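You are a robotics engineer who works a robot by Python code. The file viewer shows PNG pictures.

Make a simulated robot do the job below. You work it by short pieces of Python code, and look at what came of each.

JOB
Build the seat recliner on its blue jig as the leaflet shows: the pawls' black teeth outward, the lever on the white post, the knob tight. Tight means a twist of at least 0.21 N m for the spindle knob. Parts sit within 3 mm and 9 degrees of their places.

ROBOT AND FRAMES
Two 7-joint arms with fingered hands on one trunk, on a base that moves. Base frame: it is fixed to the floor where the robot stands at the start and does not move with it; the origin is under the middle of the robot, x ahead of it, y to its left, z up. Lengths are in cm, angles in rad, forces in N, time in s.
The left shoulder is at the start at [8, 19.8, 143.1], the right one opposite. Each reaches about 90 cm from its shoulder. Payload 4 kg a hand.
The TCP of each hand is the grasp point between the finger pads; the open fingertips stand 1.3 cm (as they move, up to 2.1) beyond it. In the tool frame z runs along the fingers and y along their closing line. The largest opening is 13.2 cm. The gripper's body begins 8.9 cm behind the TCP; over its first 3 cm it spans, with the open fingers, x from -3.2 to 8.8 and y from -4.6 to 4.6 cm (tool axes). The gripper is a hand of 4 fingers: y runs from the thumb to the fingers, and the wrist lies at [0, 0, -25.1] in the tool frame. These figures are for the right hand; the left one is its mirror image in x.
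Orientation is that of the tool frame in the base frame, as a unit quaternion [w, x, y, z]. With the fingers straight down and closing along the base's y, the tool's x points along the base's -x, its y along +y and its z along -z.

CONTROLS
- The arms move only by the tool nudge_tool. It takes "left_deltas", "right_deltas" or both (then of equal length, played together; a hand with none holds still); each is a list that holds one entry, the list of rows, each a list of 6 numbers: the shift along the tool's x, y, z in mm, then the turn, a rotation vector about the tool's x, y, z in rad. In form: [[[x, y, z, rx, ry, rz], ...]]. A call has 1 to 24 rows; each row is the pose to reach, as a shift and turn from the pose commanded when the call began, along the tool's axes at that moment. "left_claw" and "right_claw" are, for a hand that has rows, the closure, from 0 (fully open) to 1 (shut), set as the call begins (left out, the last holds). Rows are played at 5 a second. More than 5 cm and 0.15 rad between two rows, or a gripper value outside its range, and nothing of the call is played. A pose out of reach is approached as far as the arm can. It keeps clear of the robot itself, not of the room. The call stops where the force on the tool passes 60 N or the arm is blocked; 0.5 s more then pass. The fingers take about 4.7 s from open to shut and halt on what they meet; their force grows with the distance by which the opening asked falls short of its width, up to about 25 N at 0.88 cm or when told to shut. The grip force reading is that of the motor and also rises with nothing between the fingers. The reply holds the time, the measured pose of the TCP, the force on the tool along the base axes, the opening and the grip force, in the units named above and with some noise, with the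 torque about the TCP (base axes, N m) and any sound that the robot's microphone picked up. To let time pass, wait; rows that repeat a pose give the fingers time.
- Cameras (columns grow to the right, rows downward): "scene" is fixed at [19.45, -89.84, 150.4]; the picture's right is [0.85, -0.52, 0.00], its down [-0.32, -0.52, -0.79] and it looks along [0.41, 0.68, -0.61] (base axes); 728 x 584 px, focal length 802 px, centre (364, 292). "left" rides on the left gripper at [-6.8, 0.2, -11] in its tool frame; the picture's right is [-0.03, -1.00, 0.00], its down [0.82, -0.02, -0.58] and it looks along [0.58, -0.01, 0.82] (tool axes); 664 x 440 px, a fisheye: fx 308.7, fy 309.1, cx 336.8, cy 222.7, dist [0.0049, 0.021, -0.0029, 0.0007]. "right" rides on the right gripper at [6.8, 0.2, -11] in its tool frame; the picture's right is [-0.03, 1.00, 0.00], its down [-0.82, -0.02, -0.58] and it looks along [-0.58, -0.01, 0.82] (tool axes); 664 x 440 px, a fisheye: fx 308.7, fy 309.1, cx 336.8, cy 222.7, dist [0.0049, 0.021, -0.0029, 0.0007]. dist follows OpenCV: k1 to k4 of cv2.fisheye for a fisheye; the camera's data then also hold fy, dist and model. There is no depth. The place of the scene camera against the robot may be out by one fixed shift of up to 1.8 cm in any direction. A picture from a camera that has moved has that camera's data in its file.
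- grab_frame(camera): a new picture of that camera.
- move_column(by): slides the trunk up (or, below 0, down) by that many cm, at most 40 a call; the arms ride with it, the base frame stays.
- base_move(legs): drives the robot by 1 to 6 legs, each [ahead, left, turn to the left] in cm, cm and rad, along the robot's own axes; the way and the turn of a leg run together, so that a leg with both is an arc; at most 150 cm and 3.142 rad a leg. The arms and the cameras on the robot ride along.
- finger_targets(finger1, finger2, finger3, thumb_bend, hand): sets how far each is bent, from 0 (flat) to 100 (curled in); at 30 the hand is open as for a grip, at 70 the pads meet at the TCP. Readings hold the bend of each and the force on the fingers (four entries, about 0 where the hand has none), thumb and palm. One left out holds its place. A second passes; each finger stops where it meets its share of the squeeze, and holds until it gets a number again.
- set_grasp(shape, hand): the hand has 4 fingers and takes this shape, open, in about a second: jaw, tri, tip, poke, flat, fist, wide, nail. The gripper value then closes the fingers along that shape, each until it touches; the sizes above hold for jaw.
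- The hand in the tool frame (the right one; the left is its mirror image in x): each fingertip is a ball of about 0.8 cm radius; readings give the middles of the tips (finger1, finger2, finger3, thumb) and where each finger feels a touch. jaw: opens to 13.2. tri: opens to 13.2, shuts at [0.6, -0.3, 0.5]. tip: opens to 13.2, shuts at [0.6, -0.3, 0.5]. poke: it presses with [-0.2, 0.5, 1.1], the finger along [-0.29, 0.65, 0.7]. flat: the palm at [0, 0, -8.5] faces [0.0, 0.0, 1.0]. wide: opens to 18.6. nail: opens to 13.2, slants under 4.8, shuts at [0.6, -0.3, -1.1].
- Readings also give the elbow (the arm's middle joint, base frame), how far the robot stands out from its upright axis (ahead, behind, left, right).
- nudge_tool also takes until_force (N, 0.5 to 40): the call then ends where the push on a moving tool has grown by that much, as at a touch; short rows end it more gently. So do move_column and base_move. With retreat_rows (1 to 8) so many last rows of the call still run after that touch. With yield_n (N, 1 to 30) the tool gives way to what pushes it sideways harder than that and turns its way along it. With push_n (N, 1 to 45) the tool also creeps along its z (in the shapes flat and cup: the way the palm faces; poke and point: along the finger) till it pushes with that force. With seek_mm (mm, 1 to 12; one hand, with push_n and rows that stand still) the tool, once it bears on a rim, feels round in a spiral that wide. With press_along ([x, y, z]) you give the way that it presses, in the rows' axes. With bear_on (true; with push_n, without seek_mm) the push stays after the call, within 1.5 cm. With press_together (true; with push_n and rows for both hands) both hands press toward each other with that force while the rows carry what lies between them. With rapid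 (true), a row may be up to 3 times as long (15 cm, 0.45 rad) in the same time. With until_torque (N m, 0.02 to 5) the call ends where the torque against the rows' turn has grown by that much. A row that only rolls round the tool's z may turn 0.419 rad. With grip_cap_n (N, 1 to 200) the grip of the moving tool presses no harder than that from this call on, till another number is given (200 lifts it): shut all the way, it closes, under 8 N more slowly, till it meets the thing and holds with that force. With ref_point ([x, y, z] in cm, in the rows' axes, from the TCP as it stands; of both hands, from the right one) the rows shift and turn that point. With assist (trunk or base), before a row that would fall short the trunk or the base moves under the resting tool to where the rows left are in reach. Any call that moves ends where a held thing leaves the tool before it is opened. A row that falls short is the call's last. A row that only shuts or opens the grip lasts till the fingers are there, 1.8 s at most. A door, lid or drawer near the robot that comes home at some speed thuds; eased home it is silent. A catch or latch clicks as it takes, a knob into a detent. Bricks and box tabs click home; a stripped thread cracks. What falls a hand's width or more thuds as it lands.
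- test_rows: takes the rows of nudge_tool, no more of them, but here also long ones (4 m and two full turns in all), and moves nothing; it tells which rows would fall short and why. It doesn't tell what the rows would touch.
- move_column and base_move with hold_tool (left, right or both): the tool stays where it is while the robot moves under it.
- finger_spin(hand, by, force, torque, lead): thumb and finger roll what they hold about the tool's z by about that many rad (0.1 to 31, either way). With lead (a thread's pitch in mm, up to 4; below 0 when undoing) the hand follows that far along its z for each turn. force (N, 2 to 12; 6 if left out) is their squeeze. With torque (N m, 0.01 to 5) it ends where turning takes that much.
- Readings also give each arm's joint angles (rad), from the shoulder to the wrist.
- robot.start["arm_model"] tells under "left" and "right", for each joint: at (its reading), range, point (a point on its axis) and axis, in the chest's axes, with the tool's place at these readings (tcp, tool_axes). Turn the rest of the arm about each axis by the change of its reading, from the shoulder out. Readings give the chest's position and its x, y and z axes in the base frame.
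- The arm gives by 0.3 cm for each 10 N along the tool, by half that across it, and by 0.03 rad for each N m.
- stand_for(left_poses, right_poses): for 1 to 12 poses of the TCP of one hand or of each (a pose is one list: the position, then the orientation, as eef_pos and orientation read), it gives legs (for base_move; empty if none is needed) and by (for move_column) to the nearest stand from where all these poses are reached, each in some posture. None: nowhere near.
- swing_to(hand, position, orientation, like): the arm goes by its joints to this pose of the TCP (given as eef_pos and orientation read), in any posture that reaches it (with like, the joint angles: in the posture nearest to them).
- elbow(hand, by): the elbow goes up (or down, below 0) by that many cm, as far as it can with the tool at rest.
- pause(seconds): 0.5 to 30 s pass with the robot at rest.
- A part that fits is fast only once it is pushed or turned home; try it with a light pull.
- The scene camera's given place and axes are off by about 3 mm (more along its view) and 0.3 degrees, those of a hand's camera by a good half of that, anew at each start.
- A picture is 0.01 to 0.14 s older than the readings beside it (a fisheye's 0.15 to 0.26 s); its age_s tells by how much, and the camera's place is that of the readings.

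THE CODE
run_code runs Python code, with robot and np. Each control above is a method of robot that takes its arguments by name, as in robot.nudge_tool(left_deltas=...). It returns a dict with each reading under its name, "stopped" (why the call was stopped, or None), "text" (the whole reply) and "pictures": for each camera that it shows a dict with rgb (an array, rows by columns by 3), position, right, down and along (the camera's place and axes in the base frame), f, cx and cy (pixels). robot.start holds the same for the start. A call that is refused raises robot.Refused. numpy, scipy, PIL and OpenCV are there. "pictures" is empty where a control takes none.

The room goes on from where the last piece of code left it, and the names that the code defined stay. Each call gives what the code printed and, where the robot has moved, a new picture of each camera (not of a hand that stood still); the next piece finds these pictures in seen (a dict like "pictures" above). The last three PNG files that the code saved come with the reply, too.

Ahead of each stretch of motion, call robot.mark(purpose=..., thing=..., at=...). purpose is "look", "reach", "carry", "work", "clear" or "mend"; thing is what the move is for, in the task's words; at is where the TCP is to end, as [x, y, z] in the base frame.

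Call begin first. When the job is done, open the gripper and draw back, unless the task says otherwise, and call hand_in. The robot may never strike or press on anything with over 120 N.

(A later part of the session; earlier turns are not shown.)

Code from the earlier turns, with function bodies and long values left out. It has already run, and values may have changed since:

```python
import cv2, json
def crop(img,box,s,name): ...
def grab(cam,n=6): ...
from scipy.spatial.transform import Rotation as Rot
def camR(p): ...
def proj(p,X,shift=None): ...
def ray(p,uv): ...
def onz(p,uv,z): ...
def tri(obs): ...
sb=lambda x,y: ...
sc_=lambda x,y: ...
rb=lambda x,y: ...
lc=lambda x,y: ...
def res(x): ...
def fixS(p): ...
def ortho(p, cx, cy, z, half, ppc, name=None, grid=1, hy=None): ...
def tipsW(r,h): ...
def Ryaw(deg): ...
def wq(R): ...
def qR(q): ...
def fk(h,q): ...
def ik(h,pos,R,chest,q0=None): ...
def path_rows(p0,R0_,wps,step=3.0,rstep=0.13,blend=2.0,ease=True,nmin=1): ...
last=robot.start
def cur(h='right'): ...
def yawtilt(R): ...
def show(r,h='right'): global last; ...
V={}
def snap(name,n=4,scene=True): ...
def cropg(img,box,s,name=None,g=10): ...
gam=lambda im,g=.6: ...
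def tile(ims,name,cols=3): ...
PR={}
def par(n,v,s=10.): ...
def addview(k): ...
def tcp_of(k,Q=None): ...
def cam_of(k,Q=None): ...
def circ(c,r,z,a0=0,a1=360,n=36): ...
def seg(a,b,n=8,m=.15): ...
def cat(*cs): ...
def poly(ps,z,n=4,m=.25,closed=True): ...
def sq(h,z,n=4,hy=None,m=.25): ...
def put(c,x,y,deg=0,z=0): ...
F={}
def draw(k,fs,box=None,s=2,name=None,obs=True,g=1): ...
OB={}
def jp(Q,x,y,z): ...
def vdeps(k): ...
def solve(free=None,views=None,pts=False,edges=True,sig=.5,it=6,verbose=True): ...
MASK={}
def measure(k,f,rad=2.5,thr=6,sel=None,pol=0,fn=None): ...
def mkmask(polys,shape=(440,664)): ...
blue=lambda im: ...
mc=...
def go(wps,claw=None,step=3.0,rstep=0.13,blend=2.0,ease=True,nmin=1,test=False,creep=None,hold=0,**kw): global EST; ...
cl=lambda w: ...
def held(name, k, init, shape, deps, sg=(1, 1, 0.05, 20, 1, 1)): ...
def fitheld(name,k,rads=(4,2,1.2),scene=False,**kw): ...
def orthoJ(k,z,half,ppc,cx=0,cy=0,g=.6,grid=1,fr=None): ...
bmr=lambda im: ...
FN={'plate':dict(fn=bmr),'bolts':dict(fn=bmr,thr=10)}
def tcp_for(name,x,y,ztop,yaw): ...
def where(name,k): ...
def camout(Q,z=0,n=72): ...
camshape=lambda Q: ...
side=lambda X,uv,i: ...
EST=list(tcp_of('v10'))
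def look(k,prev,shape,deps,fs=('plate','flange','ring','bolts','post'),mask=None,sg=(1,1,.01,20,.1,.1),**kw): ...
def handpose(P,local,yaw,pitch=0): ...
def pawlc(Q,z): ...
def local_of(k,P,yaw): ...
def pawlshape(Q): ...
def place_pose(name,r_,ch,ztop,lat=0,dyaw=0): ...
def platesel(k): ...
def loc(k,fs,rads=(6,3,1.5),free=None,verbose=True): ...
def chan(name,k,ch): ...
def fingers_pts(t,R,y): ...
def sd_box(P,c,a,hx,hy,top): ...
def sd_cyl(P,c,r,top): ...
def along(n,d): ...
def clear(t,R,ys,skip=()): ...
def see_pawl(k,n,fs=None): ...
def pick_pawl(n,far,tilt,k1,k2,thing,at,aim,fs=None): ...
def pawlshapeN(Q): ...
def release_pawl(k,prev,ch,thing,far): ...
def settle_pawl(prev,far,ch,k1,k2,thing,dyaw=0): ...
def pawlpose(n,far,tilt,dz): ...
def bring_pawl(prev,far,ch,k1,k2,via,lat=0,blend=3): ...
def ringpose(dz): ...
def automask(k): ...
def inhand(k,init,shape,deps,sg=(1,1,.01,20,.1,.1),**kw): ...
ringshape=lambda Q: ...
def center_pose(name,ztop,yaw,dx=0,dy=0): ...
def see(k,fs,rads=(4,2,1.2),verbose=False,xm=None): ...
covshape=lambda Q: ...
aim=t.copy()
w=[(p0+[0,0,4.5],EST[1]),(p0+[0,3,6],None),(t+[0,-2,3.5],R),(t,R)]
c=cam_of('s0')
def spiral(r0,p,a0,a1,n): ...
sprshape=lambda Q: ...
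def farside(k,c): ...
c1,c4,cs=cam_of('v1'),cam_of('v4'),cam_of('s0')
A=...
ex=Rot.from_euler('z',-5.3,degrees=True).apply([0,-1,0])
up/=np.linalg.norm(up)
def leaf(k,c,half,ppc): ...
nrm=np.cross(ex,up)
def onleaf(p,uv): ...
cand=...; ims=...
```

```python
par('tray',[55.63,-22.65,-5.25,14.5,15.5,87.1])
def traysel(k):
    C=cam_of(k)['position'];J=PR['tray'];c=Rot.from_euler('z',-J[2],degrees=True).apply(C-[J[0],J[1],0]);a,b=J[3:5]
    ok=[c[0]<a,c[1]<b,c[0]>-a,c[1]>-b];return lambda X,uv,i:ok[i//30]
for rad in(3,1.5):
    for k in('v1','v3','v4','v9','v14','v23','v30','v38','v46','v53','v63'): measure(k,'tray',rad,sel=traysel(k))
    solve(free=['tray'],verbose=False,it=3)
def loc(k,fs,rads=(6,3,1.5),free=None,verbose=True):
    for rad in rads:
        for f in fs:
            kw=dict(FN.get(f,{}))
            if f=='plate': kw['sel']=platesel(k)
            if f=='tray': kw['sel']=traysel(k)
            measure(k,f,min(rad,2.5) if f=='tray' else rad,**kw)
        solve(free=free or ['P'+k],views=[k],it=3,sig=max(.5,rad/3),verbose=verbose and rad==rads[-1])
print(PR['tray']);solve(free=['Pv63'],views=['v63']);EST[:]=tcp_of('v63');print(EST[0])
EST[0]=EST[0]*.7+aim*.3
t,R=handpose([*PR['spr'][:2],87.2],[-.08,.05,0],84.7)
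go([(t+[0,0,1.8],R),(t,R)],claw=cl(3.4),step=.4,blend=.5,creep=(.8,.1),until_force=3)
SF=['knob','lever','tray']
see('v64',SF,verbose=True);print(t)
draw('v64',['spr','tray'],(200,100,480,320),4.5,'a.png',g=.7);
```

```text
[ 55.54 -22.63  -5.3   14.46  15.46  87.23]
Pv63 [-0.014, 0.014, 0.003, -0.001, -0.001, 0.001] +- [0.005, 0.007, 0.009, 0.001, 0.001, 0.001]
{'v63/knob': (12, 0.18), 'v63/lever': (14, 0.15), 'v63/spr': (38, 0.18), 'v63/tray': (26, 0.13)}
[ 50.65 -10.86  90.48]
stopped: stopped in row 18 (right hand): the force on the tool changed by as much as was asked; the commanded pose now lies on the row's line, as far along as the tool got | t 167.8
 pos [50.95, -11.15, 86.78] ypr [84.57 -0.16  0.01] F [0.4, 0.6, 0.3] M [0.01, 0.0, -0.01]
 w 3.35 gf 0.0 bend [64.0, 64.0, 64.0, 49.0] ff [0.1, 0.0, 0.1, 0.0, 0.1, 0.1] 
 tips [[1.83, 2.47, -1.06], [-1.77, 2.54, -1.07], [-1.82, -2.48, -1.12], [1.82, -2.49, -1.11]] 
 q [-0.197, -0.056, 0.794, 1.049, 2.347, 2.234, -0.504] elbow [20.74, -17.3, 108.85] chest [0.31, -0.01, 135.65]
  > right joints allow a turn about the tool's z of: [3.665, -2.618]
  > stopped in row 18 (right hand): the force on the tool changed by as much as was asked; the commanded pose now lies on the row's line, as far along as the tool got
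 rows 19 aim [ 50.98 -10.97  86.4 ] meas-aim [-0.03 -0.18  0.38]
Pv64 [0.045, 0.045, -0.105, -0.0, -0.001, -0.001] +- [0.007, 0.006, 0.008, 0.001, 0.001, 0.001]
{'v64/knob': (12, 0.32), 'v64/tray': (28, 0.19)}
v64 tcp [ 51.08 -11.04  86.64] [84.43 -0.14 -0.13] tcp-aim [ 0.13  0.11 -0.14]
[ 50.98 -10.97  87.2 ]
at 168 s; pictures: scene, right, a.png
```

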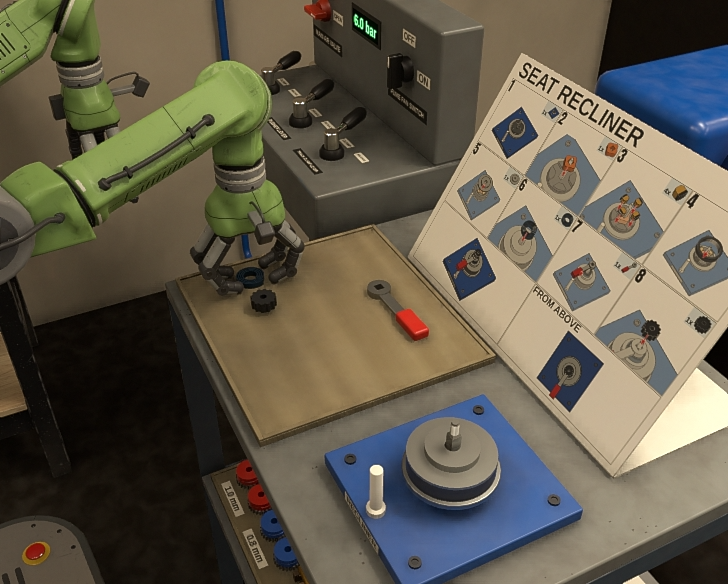

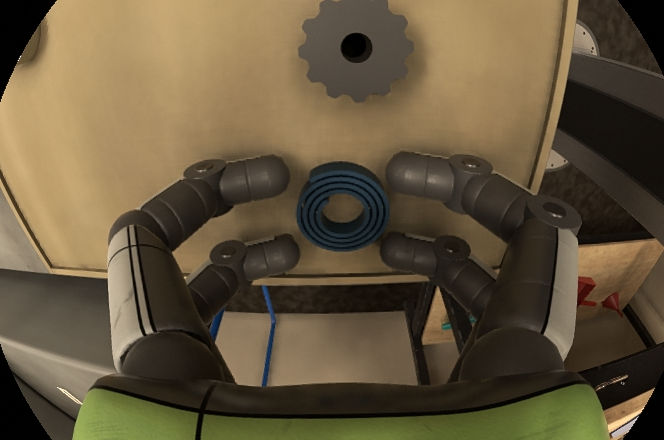

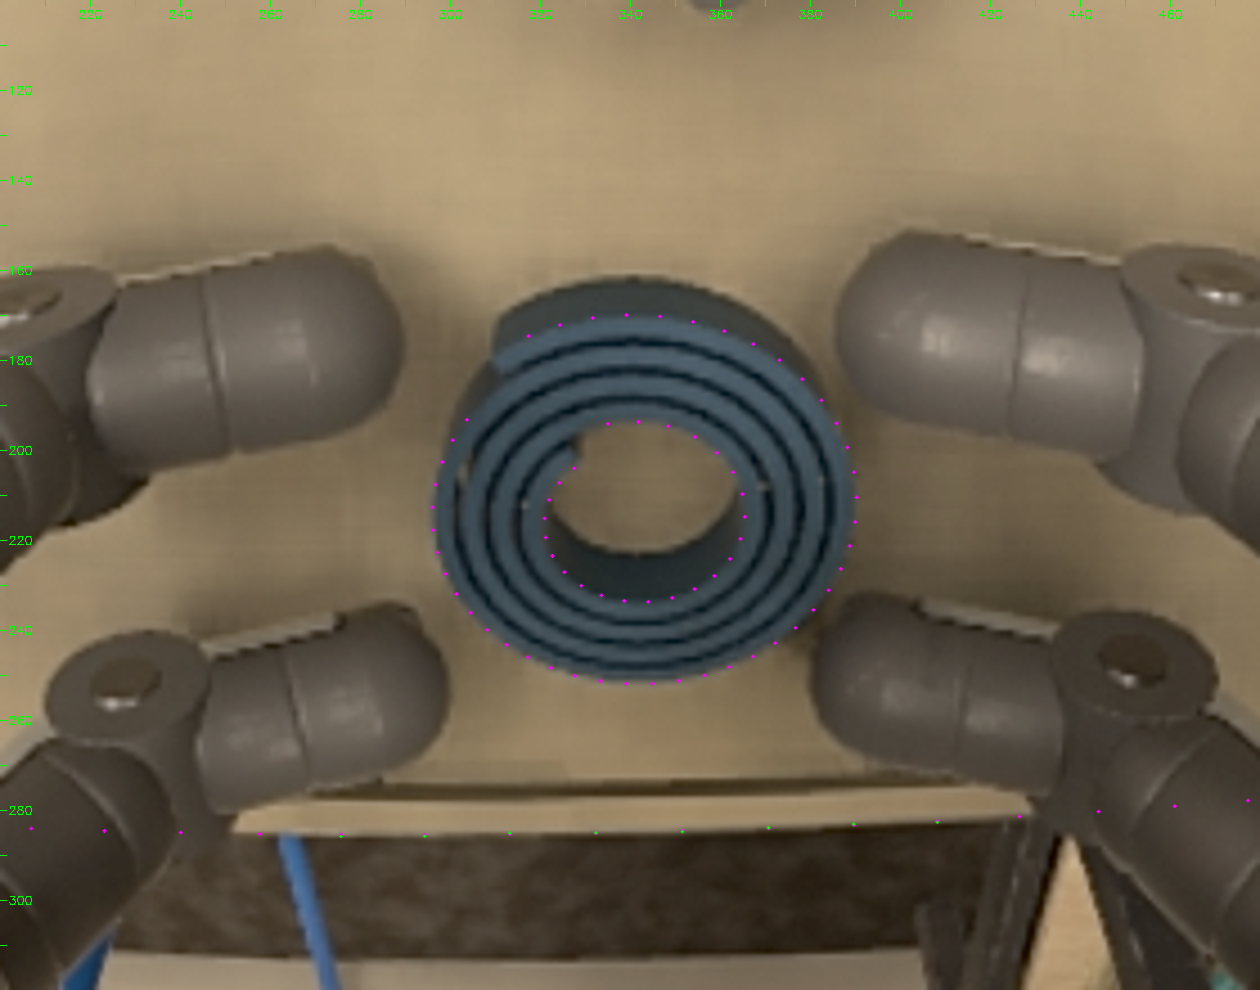

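```python
go([(EST[0]+[-.1,0,-.03],EST[1])],claw=1,ease=False,hold=5,grip_cap_n=8)
see('v65',SF)
def sprsel(k):
    C=cam_of(k)['position'];c=tcp_of(k)[0]
    return lambda X,uv,i:True
inhand('v65',local_of('v65',PR['spr'][[0,1,3]],PR['spr'][2]),sprshape,['sprs'],sg=(1,1,.03,2,.3,.3),rads=(3,2,1.2))
if np.sort(np.array(last['right_finger forces'])[[0,1,2,4]])[1]>1:
    robot.mark(purpose='carry',thing='spiral spring',at=[52.9,-51.5,92.6])
    go([(EST[0]+[0,0,2.8],EST[1])],step=.8);aim=EST[0].copy()
    see('v66',SF)
    inhand('v66','hv65',sprshape,['sprs'],sg=(1,1,.1,2,2,2),rads=(3,2,1.2))
    draw('v66',['hv66'],(260,140,420,290),7,'a.png',g=.7)
```

```text
stopped: None | t 169.0
 pos [50.96, -11.08, 86.56] ypr [84.57 -0.16  0.01] F [0.1, 0.1, 0.3] M [0.02, -0.01, 0.06]
 w 2.01 gf 7.8 bend [70.0, 71.0, 70.0, 53.0] ff [6.5, 5.6, 7.6, 0.0, 4.7, 0.0] 
 tips [[1.81, 1.73, -1.14], [-1.71, 1.69, -1.07], [-1.92, -1.82, -1.09], [1.79, -1.83, -1.11]] 
 q [-0.197, -0.058, 0.794, 1.049, 2.347, 2.231, -0.503] elbow [20.79, -17.29, 108.74] chest [0.31, -0.01, 135.65]
  > left_mean force: [-0.21, 0.02, 0.14]
  > right_mean force: [-0.22, 0.07, 0.84]
  > right_touch: [[1.46, 1.15, -0.48], [-1.44, 1.17, -0.52], [-1.45, -1.28, -0.51], [1.45, -1.4, -0.56]]
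  > right joints allow a turn about the tool's z of: [3.665, -2.618]
 rows 6 aim [ 50.98 -11.04  86.61] meas-aim [-0.02 -0.04 -0.05]
v65 tcp [ 51.   -11.04  86.59] [84.45 -0.17 -0.13] tcp-aim [ 0.02  0.   -0.02]
hv65 [-0.002, -0.008, 1.073, -147.412, -0.163, -0.232]
in jig frame [-5.601, 40.118, 87.664] yaw -57.68 tilt [-0.09 -0.03]
stopped: None | t 170.5
 pos [50.92, -11.05, 89.43] ypr [84.57 -0.25 -0.07] F [0.1, 0.1, -1.5] M [-0.02, -0.01, -0.01]
 w 2.01 gf 7.4 bend [70.0, 71.0, 70.0, 53.0] ff [7.0, 6.0, 7.8, 0.1, 5.7, 0.0] 
 tips [[1.81, 1.73, -1.14], [-1.71, 1.69, -1.07], [-1.92, -1.82, -1.09], [1.79, -1.83, -1.11]] 
 q [-0.197, -0.082, 0.88, 1.051, 2.278, 2.337, -0.572] elbow [20.89, -16.94, 109.85] chest [0.3, -0.01, 135.65]
  > right_touch: [[1.44, 1.28, -0.51], [-1.42, 1.1, -0.52], [-1.43, -1.35, -0.59], [1.32, -1.41, -0.45]]
  > right joints allow a turn about the tool's z of: [3.84, -2.618]
 rows 6 aim [ 51.   -11.04  89.39] meas-aim [-0.08 -0.01  0.04]
v66 tcp [ 50.92 -10.99  89.36] [84.47 -0.24 -0.12] tcp-aim [-0.08  0.05 -0.03]
hv66 [0.011, -0.021, 1.059, -147.413, 0.031, -0.072]
in jig frame [-5.669, 40.173, 90.415] yaw -57.66 tilt [0.17 0.16]
at 171 s; pictures: scene, right, a.png
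```

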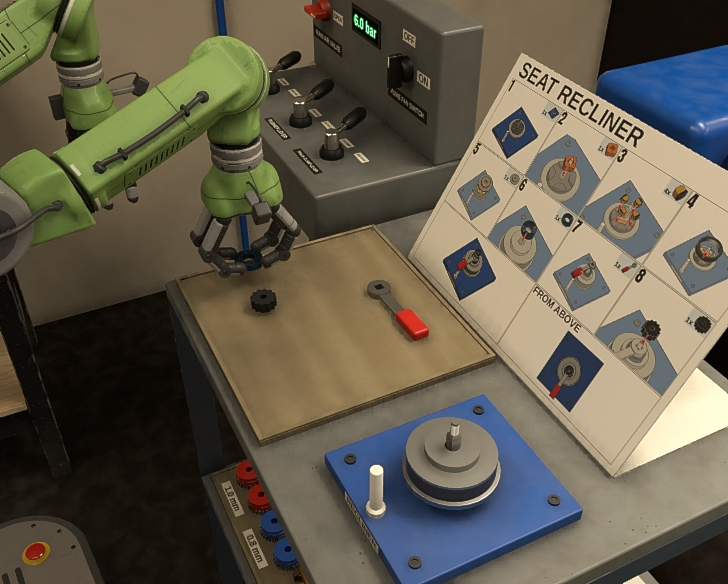

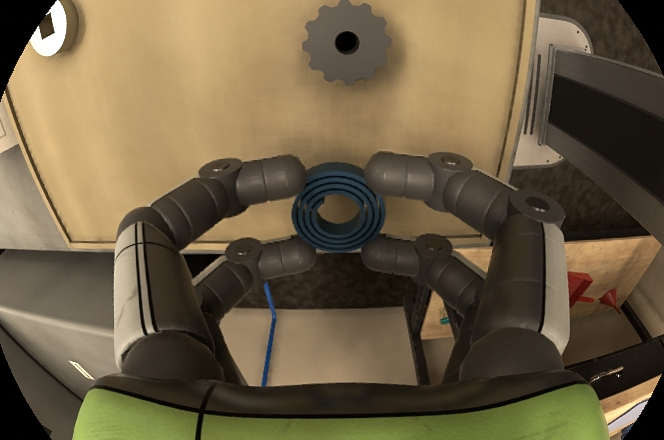

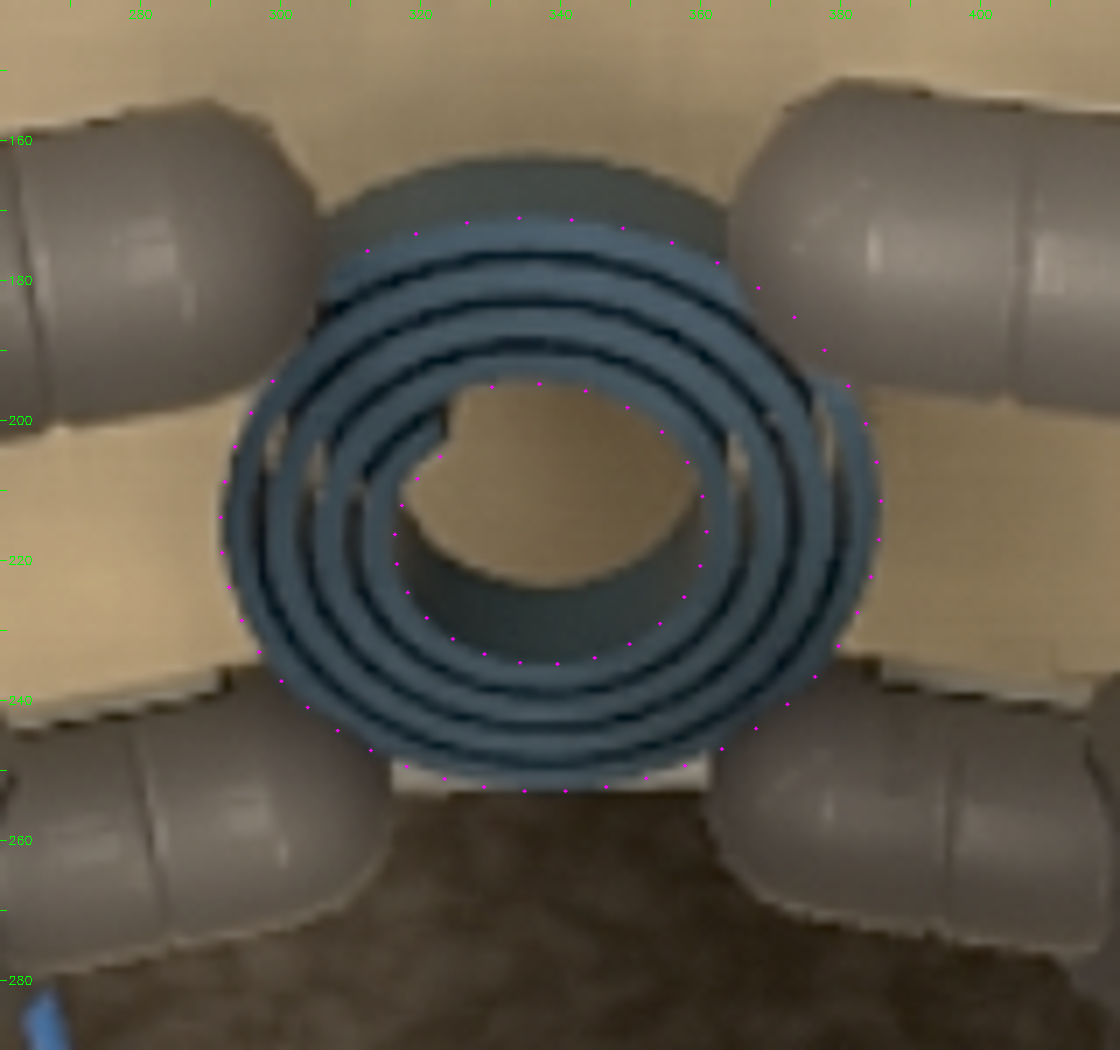

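```python
ys=PR['jig'][2]-90
inhand('v66','hv65',sprshape,['sprs'],sg=(1,1,.03,2,.1,.1),rads=(2,1.2))
EST[0]=(EST[0]+aim)/2
t,R=center_pose('hv66',97.3,ys);p0=EST[0].copy();aim=t.copy()
go([(p0+[0,-3,4],None),(t+[0,2.5,2.0],R),(t+[0,0,1],R),(t,R)],step=2.4,blend=3)
XM=np.zeros((440,664),np.uint8);cv2.ellipse(XM,(338,207),(52,50),0,0,360,1,-1)
JF=['plate','flange','bolts','post','tray']
see('v67',JF,verbose=True,xm=XM)
inhand('v67','hv66',sprshape,['sprs'],sg=(1,1,.03,1,.1,.1),rads=(2,1.2))
t,R=center_pose('hv67',95.45,ys);e=t[:2]-EST[0][:2];print(e)
if np.linalg.norm(e)<.35:
    t[:2]=EST[0][:2]+e*.55
    r=go([([t[0],t[1],EST[0][2]-.3],EST[1]),(t,EST[1])],step=.3,blend=.1,until_force=3)
    see('v68',JF,xm=XM)
    inhand('v68','hv67',sprshape,['sprs'],sg=(1,1,.03,1,.1,.1),rads=(2,1.2))
```

```text
hv66 [0.002, -0.02, 1.073, -147.418, -0.156, -0.227]
in jig frame [-5.669, 40.163, 90.429] yaw -57.67 tilt [-0.01  0.  ]
stopped: None | t 175.3
 pos [52.98, -51.67, 96.31] ypr [52.36 -0.26 -0.25] F [0.6, 0.1, -0.2] M [-0.01, 0.0, -0.03]
 w 2.03 gf 7.9 bend [70.0, 71.0, 70.0, 53.0] ff [8.6, 6.4, 9.4, 0.0, 6.0, 0.0] 
 tips [[1.81, 1.73, -1.14], [-1.71, 1.69, -1.07], [-1.92, -1.82, -1.09], [1.79, -1.83, -1.11]] 
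 q [0.62, 0.464, 0.693, 0.675, 2.302, 2.306, -0.806] elbow [27.6, -34.16, 117.24] chest [0.38, -0.07, 135.71]
  > right_touch: [[1.43, 1.16, -0.49], [-1.39, 1.19, -0.54], [-1.46, -1.26, -0.46], [1.38, -1.43, -0.46]]
  > right joints allow a turn about the tool's z of: [4.014, -2.269]
 rows 21 aim [ 52.87 -51.49  96.23] meas-aim [ 0.11 -0.18  0.08]
Pv67 [-0.007, -0.094, 0.007, 0.004, 0.0, -0.001] +- [0.009, 0.008, 0.012, 0.001, 0.001, 0.001]
{'v67/plate': (20, 0.28), 'v67/flange': (21, 0.14), 'v67/bolts': (17, 0.33), 'v67/post': (14, 0.2), 'v67/tray': (39, 0.32)}
v67 tcp [ 53.02 -51.67  96.31] [52.28 -0.43 -0.07] tcp-aim [ 0.15 -0.18  0.08]
hv67 [-0.006, -0.006, 1.072, -147.414, -0.164, -0.223]
in jig frame [0.144, -0.163, 97.379] yaw -89.85 tilt [0.16 0.07]
[-0.13  0.17]
stopped: None | t 178.1
 pos [52.97, -51.52, 94.41] ypr [52.36 -0.21 -0.36] F [0.7, -0.2, -0.5] M [-0.01, 0.0, 0.0]
 w 2.03 gf 7.6 bend [70.0, 71.0, 70.0, 53.0] ff [8.8, 6.4, 9.5, 0.1, 5.9, 0.0] 
 tips [[1.81, 1.73, -1.14], [-1.71, 1.69, -1.07], [-1.92, -1.82, -1.09], [1.79, -1.83, -1.11]] 
 q [0.616, 0.463, 0.646, 0.691, 2.339, 2.248, -0.766] elbow [27.98, -33.64, 116.49] chest [0.38, -0.09, 135.71]
  > right_touch: [[1.44, 1.18, -0.46], [-1.43, 1.12, -0.54], [-1.4, -1.32, -0.44], [1.42, -1.45, -0.55]]
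  > right joints allow a turn about the tool's z of: [3.84, -2.443]
 rows 9 aim [ 52.94 -51.57  94.38] meas-aim [0.03 0.05 0.03]
v68 tcp [ 53.09 -51.43  94.45] [52.32 -0.26 -0.32] tcp-aim [0.14 0.15 0.07]
hv68 [-0.006, -0.01, 1.07, -147.412, -0.175, -0.229]
in jig frame [0.195, 0.087, 95.522] yaw -89.81 tilt [-0.12  0.18]
at 178 s; pictures: scene, right, a.png
```

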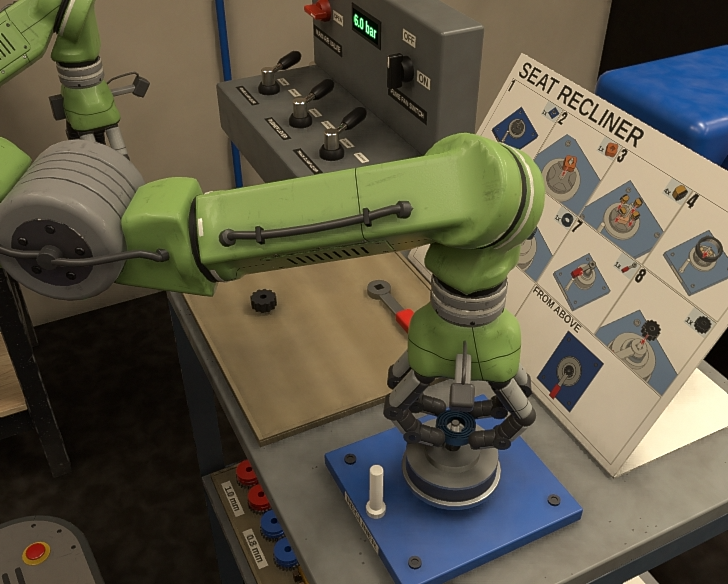

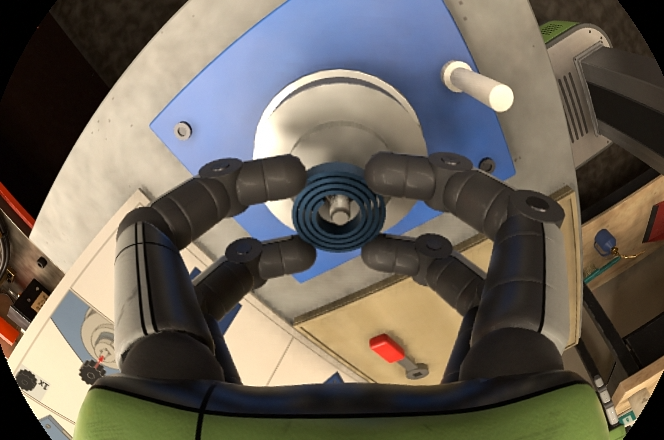

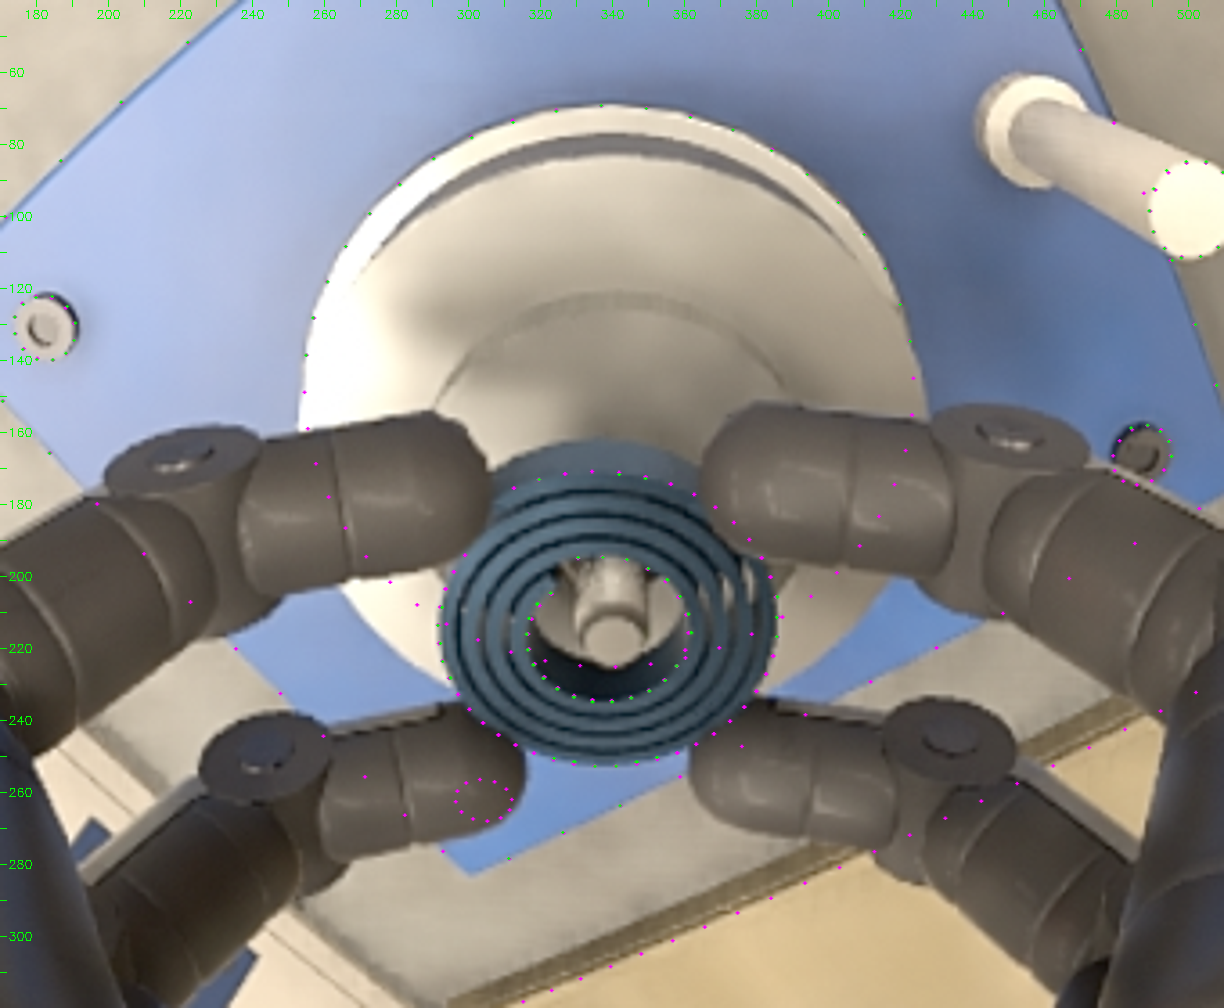

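```python
JF=['plate','flange','bolts','post']
for k in('v67','v68'): OB.pop((k,'tray'),None)
m=MASK['v68'].copy();MASK['v68']=m|XM;loc('v68',JF,rads=(4,2.5,1.5),verbose=False);MASK['v68']=m
measure('v68','sptop',1.5);solve(free=['Pv68'],views=['v68'],it=3);where('hv68','v68');EST[:]=tcp_of('v68')
draw('v68',JF+['sptop'],(170,40,530,320),3.4,'b.png',g=.7)
t,R=center_pose('hv68',95.3,ys);e=t[:2]-EST[0][:2];print(e)
t[:2]=EST[0][:2]+e*.75
go([(t,EST[1])],step=.07,ease=False)
see('v69',JF,xm=XM,verbose=True)
inhand('v69','hv68',sprshape,['sprs'],sg=(1,1,.03,1,.1,.1),rads=(2,1.2))
t,R=center_pose('hv69',93.95,ys);e=t[:2]-EST[0][:2];print(e)
if np.linalg.norm(e)<.13:
    t[:2]=EST[0][:2]+e*.6
    r=go([([t[0],t[1],EST[0][2]-.12],EST[1]),(t,EST[1])],step=.2,blend=.1,creep=(.5,.1),until_force=4)
    aim=EST[0].copy()
    see('v70',JF,xm=XM)
    inhand('v70','hv69',sprshape,['sprs'],sg=(1,1,.03,1,.1,.1),rads=(2,1.2))
```

```text
Pv68 [0.032, 0.001, -0.027, 0.001, -0.001, -0.001] +- [0.006, 0.007, 0.01, 0.001, 0.001, 0.001]
{'v68/plate': (20, 0.17), 'v68/flange': (21, 0.12), 'v68/bolts': (17, 0.22), 'v68/post': (14, 0.14), 'v68/sptop': (12, 0.38)}
in jig frame [0.193, 0.084, 95.506] yaw -89.81 tilt [-0.12  0.19]
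[-0.2  -0.06]
stopped: None | t 179.2
 pos [52.81, -51.52, 94.19] ypr [52.36 -0.26 -0.25] F [0.1, -0.4, -0.9] M [0.0, 0.01, 0.01]
 w 2.01 gf 7.8 bend [70.0, 71.0, 70.0, 53.0] ff [8.9, 6.6, 9.5, 0.0, 5.1, 0.0] 
 tips [[1.81, 1.73, -1.14], [-1.71, 1.69, -1.07], [-1.92, -1.82, -1.09], [1.79, -1.83, -1.11]] 
 q [0.62, 0.456, 0.648, 0.696, 2.339, 2.246, -0.768] elbow [27.39, -33.45, 116.04] chest [0.39, -0.1, 135.71]
  > right_touch: [[1.38, 1.17, -0.47], [-1.39, 1.2, -0.51], [-1.43, -1.31, -0.53], [1.42, -1.39, -0.53]]
  > right joints allow a turn about the tool's z of: [3.84, -2.443]
 rows 4 aim [ 52.93 -51.48  94.23] meas-aim [-0.12 -0.04 -0.04]
Pv69 [0.019, 0.087, 0.087, -0.0, -0.001, -0.0] +- [0.008, 0.008, 0.012, 0.001, 0.001, 0.001]
{'v69/plate': (21, 0.12), 'v69/flange': (19, 0.19), 'v69/bolts': (15, 0.21), 'v69/post': (14, 0.12)}
v69 tcp [ 52.9  -51.39  94.33] [52.35 -0.25 -0.24] tcp-aim [-0.03  0.08  0.1 ]
hv69 [-0.029, -0.012, 1.089, -147.414, -0.16, -0.218]
in jig frame [-0.004, 0.081, 95.416] yaw -89.78 tilt [-0.08  0.12]
[-0.01 -0.08]
stopped: stopped in row 15 (right hand): the force on the tool changed by as much as was asked; the commanded pose now lies on the row's line, as far along as the tool got | t 183.1
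 pos [52.8, -51.52, 92.52] ypr [52.36 -0.26 -0.25] F [0.7, -0.1, 1.3] M [0.02, 0.02, 0.02]
 w 2.01 gf 8.7 bend [70.0, 71.0, 70.0, 53.0] ff [10.5, 7.0, 10.3, 0.0, 5.2, 0.0] 
 tips [[1.81, 1.73, -1.14], [-1.71, 1.69, -1.07], [-1.92, -1.82, -1.09], [1.79, -1.83, -1.11]] 
 q [0.62, 0.463, 0.597, 0.702, 2.375, 2.187, -0.731] elbow [27.41, -33.31, 115.43] chest [0.39, -0.09, 135.71]
  > right_touch: [[1.43, 1.18, -0.51], [-1.36, 1.19, -0.54], [-1.41, -1.31, -0.51], [1.38, -1.4, -0.53]]
  > right joints allow a turn about the tool's z of: [3.84, -2.443]
  > stopped in row 15 (right hand): the force on the tool changed by as much as was asked; the commanded pose now lies on the row's line, as far along as the tool got
 rows 15 aim [ 52.9  -51.44  92.36] meas-aim [-0.1  -0.08  0.16]
v70 tcp [ 52.95 -51.45  92.47] [52.33 -0.21 -0.28] tcp-aim [ 0.15  0.07 -0.05]
hv70 [-0.021, -0.011, 1.084, -147.415, -0.156, -0.217]
in jig frame [0.054, 0.044, 93.55] yaw -89.8 tilt [-0.13  0.13]
at 183 s; pictures: scene, right, b.png, a.png
```

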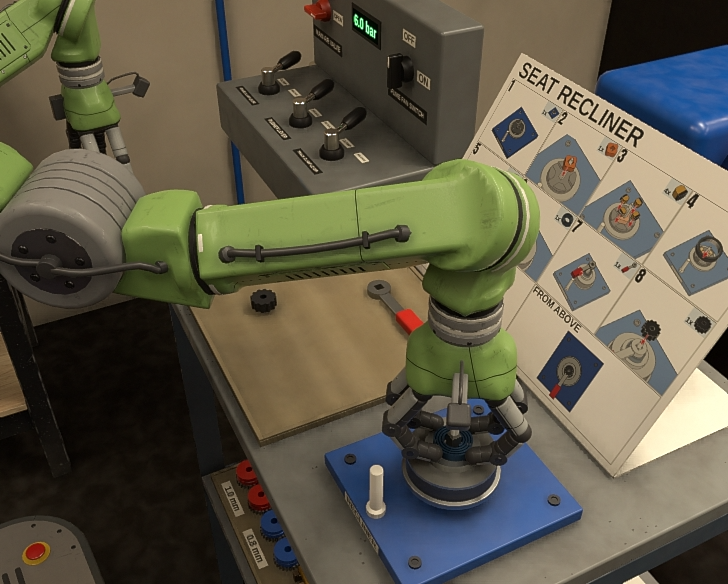

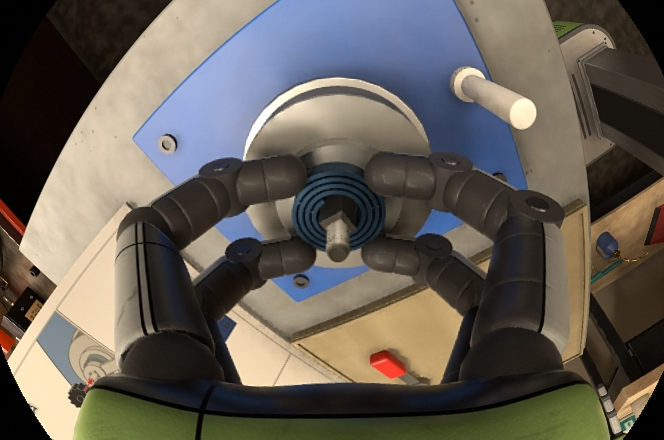

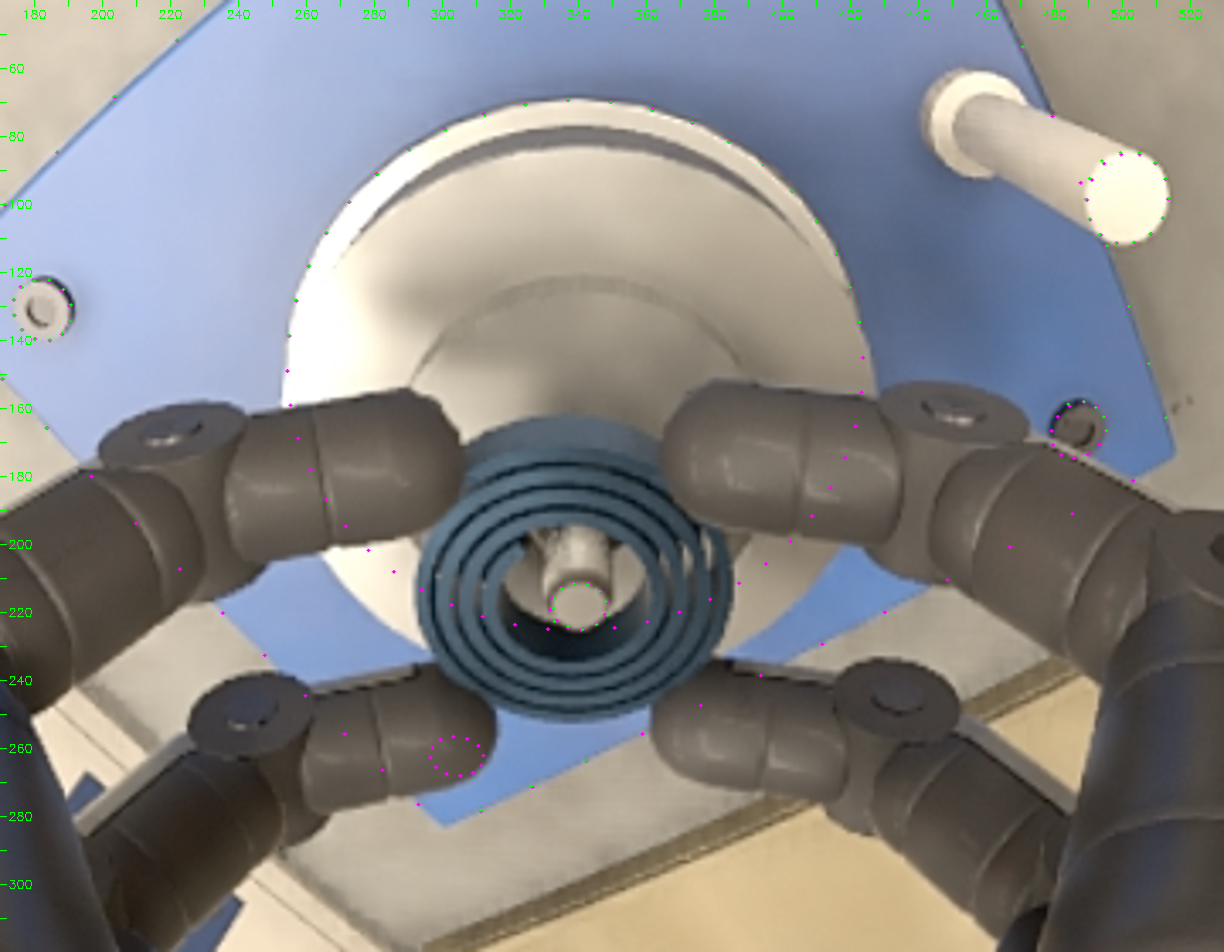

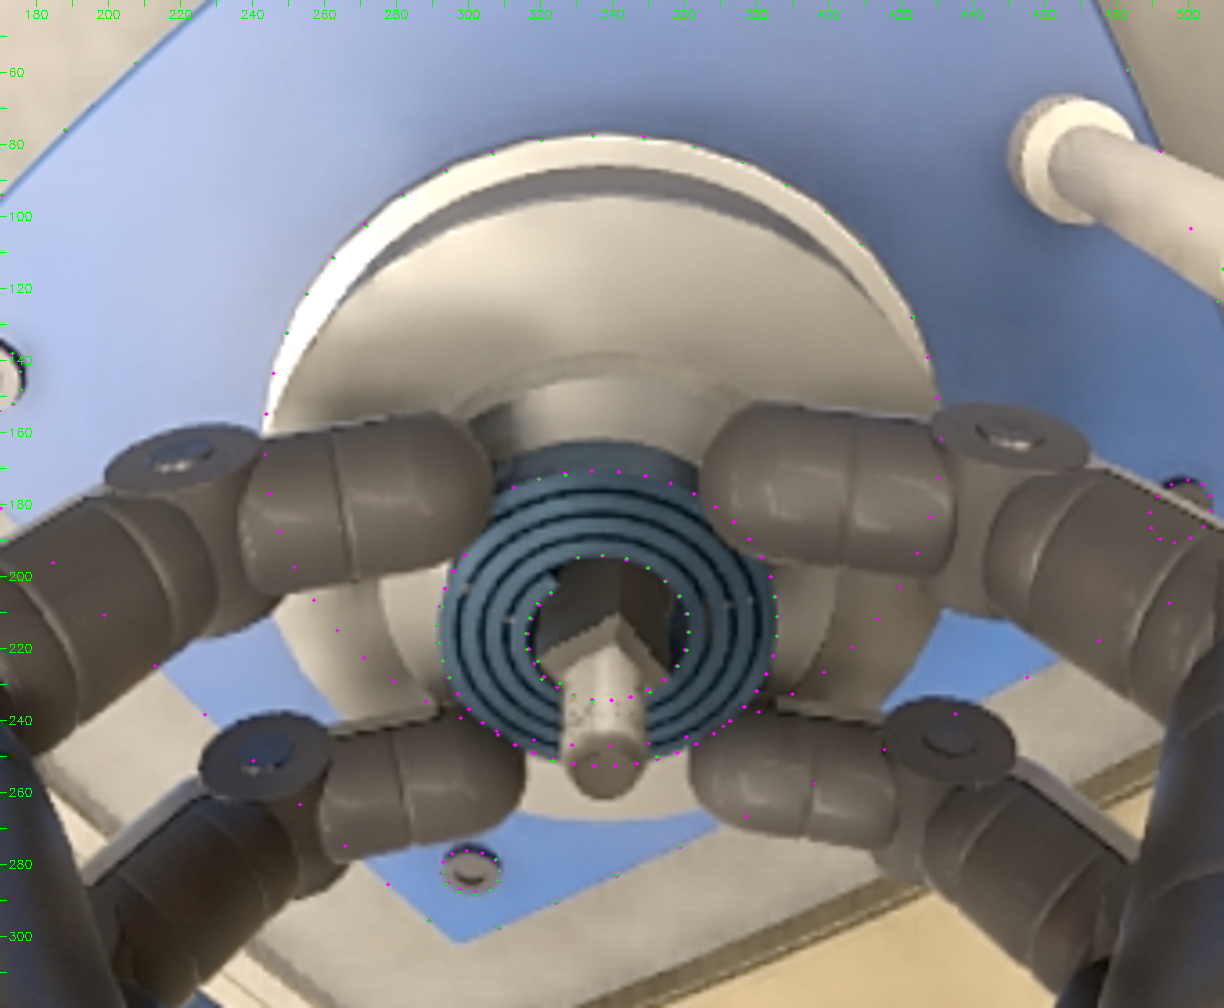

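```python
robot.mark(purpose='clear',thing='spiral spring',at=[52.9,-51.5,97.5])
go([(EST[0]+[0,0,.15],EST[1])],claw=cl(3.9),ease=False,nmin=3)
p0=EST[0].copy()
def leverpose(z): return handpose([*PR['lever'][:2],z],[1.72,.02,0],PR['lever'][2]+180)
t,R=leverpose(89.8);aim=t.copy()
robot.mark(purpose='reach',thing='lever',at=[float(t[0]),float(t[1]),86.7])
w=[(p0+[0,0,4.0],EST[1]),(p0+[1,3,5.2],None),(t+[-.7,-2,3.5],R),(t,R)]
go(w,step=2.4)
see('v71',['knob','lever','tray'],verbose=True)
par('sprJ',[0,0,-90,93.6],[1,1,.01,.03]);F['sprJ']=(['jig','sprJ','sprs'],lambda Q:put(put(sprshape(Q),*Q['sprJ']),*Q['jig']))
draw('v71',['lever','tray'],(170,0,510,280),3.6,'a.png',g=.8);draw('v71_s',['sprJ'],(395,405,515,520),8,'b.png',g=.7);
```

```text
stopped: None | t 185.2
 pos [52.94, -51.52, 92.64] ypr [52.36 -0.21 -0.36] F [0.2, -0.1, 0.2] M [0.07, -0.01, -0.04]
 w 3.83 gf 0.2 bend [62.0, 62.0, 62.0, 46.0] ff [0.0, 0.0, 0.0, 0.0, 0.1, 0.0] 
 tips [[1.8, 2.68, -1.12], [-1.73, 2.8, -1.12], [-1.8, -2.74, -1.17], [1.77, -2.71, -1.08]] 
 q [0.618, 0.463, 0.6, 0.702, 2.374, 2.192, -0.733] elbow [27.53, -33.67, 115.48] chest [0.38, -0.09, 135.71]
  > right joints allow a turn about the tool's z of: [3.84, -2.443]
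 rows 3 aim [ 52.95 -51.45  92.62] meas-aim [-0.01 -0.07  0.02]
stopped: None | t 189.0
 pos [63.35, -23.73, 89.59] ypr [86.11 -0.08  0.08] F [0.7, -0.5, -0.3] M [-0.01, -0.02, 0.01]
 w 3.86 gf 0.0 bend [62.0, 62.0, 62.0, 46.0] ff [0.1, 0.0, 0.1, 0.0, 0.0, 0.0] 
 tips [[1.8, 2.68, -1.12], [-1.82, 2.74, -1.07], [-1.8, -2.74, -1.17], [1.77, -2.73, -1.09]] 
 q [0.073, 0.522, 0.485, 0.677, 2.442, 2.072, -0.707] elbow [32.41, -21.56, 115.06] chest [0.27, 0.15, 135.59]
  > right joints allow a turn about the tool's z of: [3.665, -2.443]
 rows 17 aim [ 63.56 -23.77  89.8 ] meas-aim [-0.21  0.04 -0.21]
Pv71 [-0.017, -0.026, -0.006, 0.0, 0.001, 0.0] +- [0.007, 0.012, 0.014, 0.001, 0.001, 0.001]
{'v71/lever': (26, 0.18), 'v71/tray': (41, 0.1)}
v71 tcp [ 63.4  -23.68  89.63] [86.11 -0.08  0.11] tcp-aim [-0.16  0.09 -0.17]
at 189 s; pictures: scene, right, a.png, b.png
```

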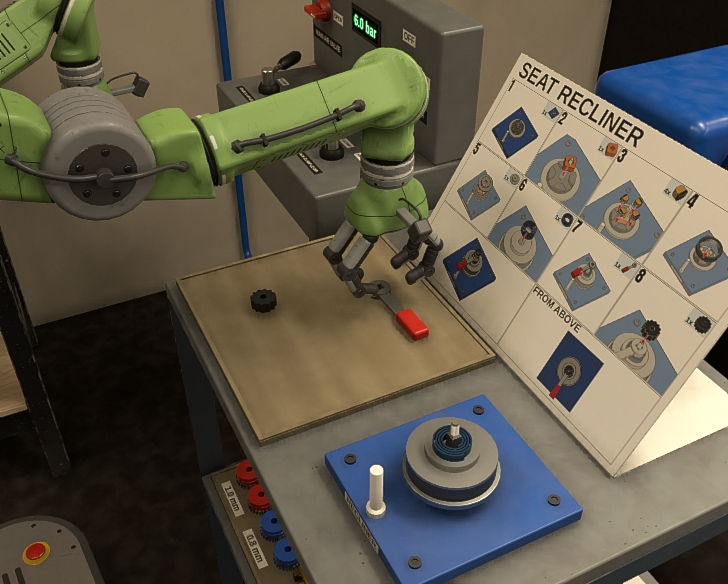

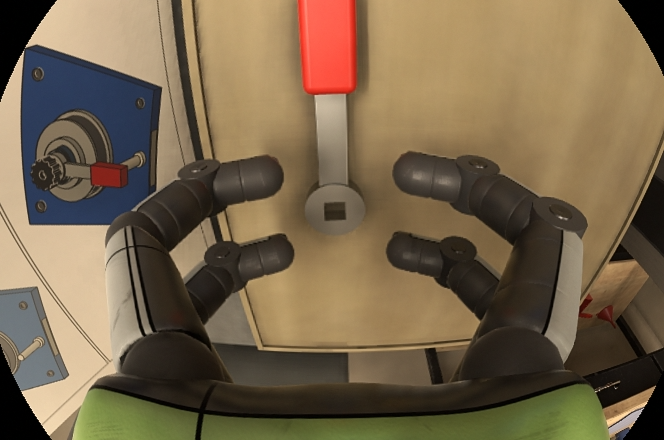

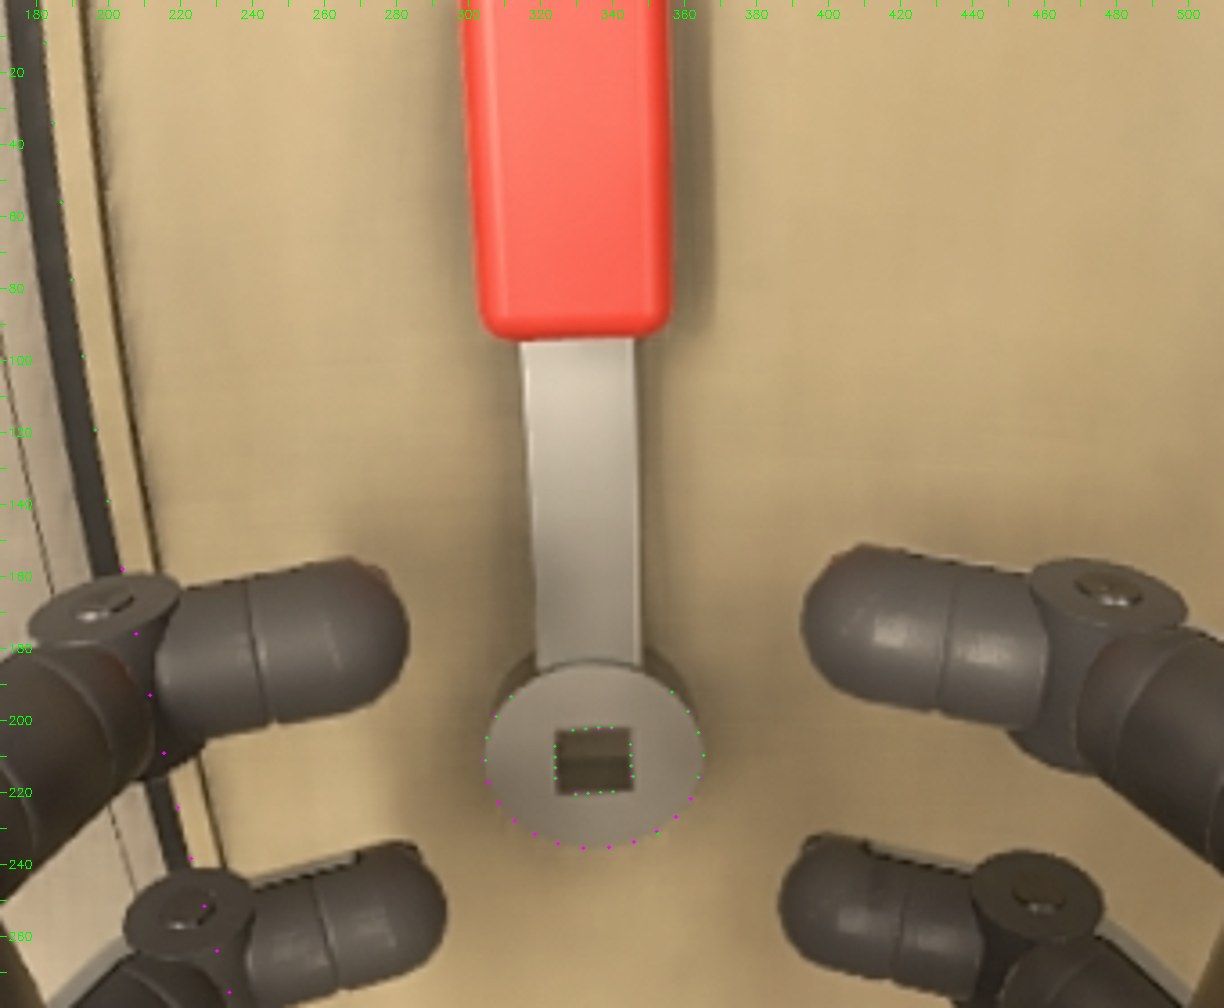

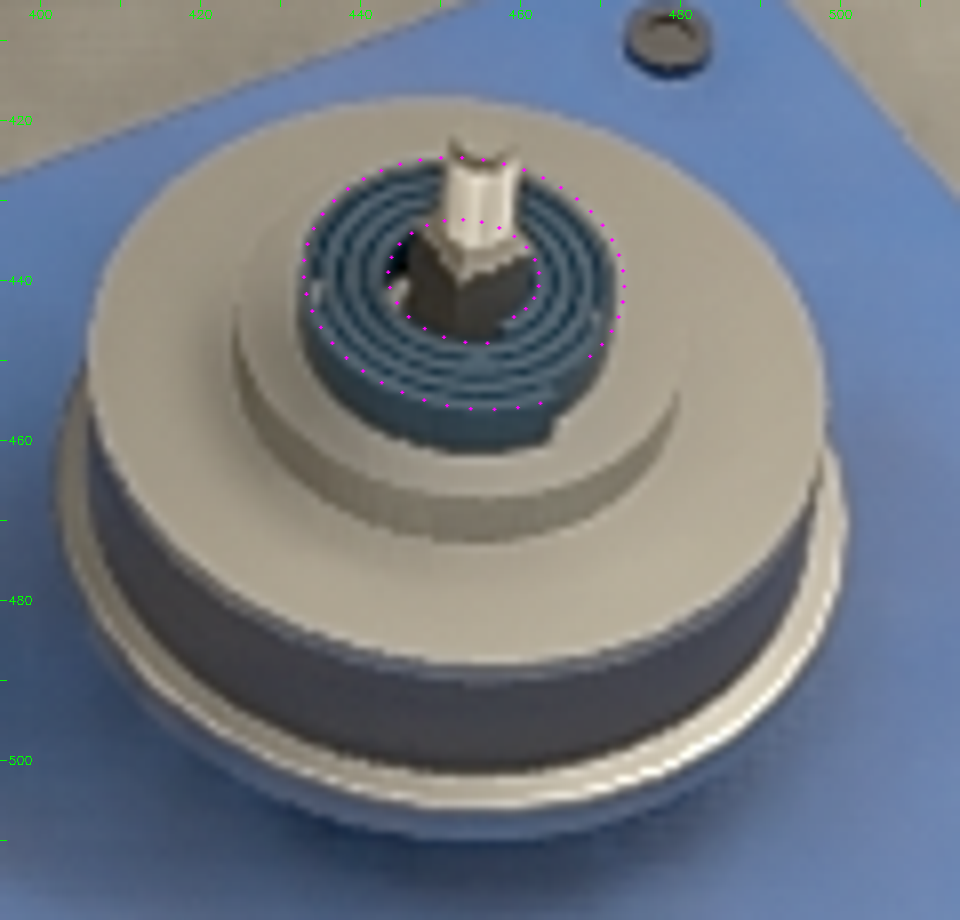

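```python
par('larm',[.7,-.15])
armshape=lambda Q:cat(seg((1.6,Q['larm'][0],Q['larm'][1]),(5.7,Q['larm'][0],Q['larm'][1]),14,.05),seg((5.7,-Q['larm'][0],Q['larm'][1]),(1.6,-Q['larm'][0],Q['larm'][1]),14,.05))
F['larm']=(['lever','larm'],lambda Q:put(armshape(Q),*Q['lever'][:3],Q['lever'][4]))
for rad in(2,1.2):
    for k in('v71','v3','v30','v32','v5','v53','v54'): measure(k,'larm',rad)
    solve(free=['larm','lever'],verbose=False,it=2)
print(PR['lever'],PR['larm'])
solve(free=['Pv71'],views=['v71'],verbose=False);EST[:]=tcp_of('v71')
EST[0]=EST[0]*.55+aim*.45
t,R=leverpose(87.15)
go([(t+[0,0,1.6],R),(t,R)],step=.4,blend=.5,creep=(.7,.1),until_force=3)
LF=['knob','tray']
see('v72',LF+['lever','larm'],verbose=True);print(t)
draw('v72',['lever','larm','tray'],(170,40,510,320),3.6,'a.png',g=.8);
```

```text
[ 63.65 -22.05 -93.63   0.52  87.81   1.51] [ 0.66 -0.24]
stopped: None | t 192.7
 pos [63.51, -23.94, 86.59] ypr [86.51 -0.08  0.08] F [0.9, 0.2, 1.2] M [0.02, 0.0, -0.01]
 w 3.89 gf 0.1 bend [63.0, 62.0, 62.0, 46.0] ff [0.2, 0.1, 1.2, 0.0, 0.0, 0.0] 
 tips [[1.8, 2.68, -1.12], [-1.81, 2.78, -1.07], [-1.84, -2.81, -1.15], [1.77, -2.73, -1.09]] 
 q [0.075, 0.569, 0.382, 0.648, 2.51, 1.946, -0.649] elbow [32.74, -21.5, 114.91] chest [0.26, 0.15, 135.59]
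  > right_touch: [-, -, [-1.67, -2.33, -0.29], -]
  > right joints allow a turn about the tool's z of: [3.665, -2.443]
 rows 16 aim [ 63.57 -23.77  86.45] meas-aim [-0.06 -0.17  0.14]
Pv72 [0.066, 0.017, 0.063, -0.0, -0.001, -0.0] +- [0.003, 0.012, 0.011, 0.001, 0.001, 0.001]
{'v72/knob': (5, 0.05), 'v72/tray': (20, 0.08), 'v72/lever': (33, 0.18), 'v72/larm': (28, 0.23)}
v72 tcp [ 63.61 -23.79  86.64] [86.46 -0.11 -0.04] tcp-aim [ 0.05 -0.02  0.19]
[ 63.57 -23.77  87.15]
at 193 s; pictures: scene, right, a.png
```

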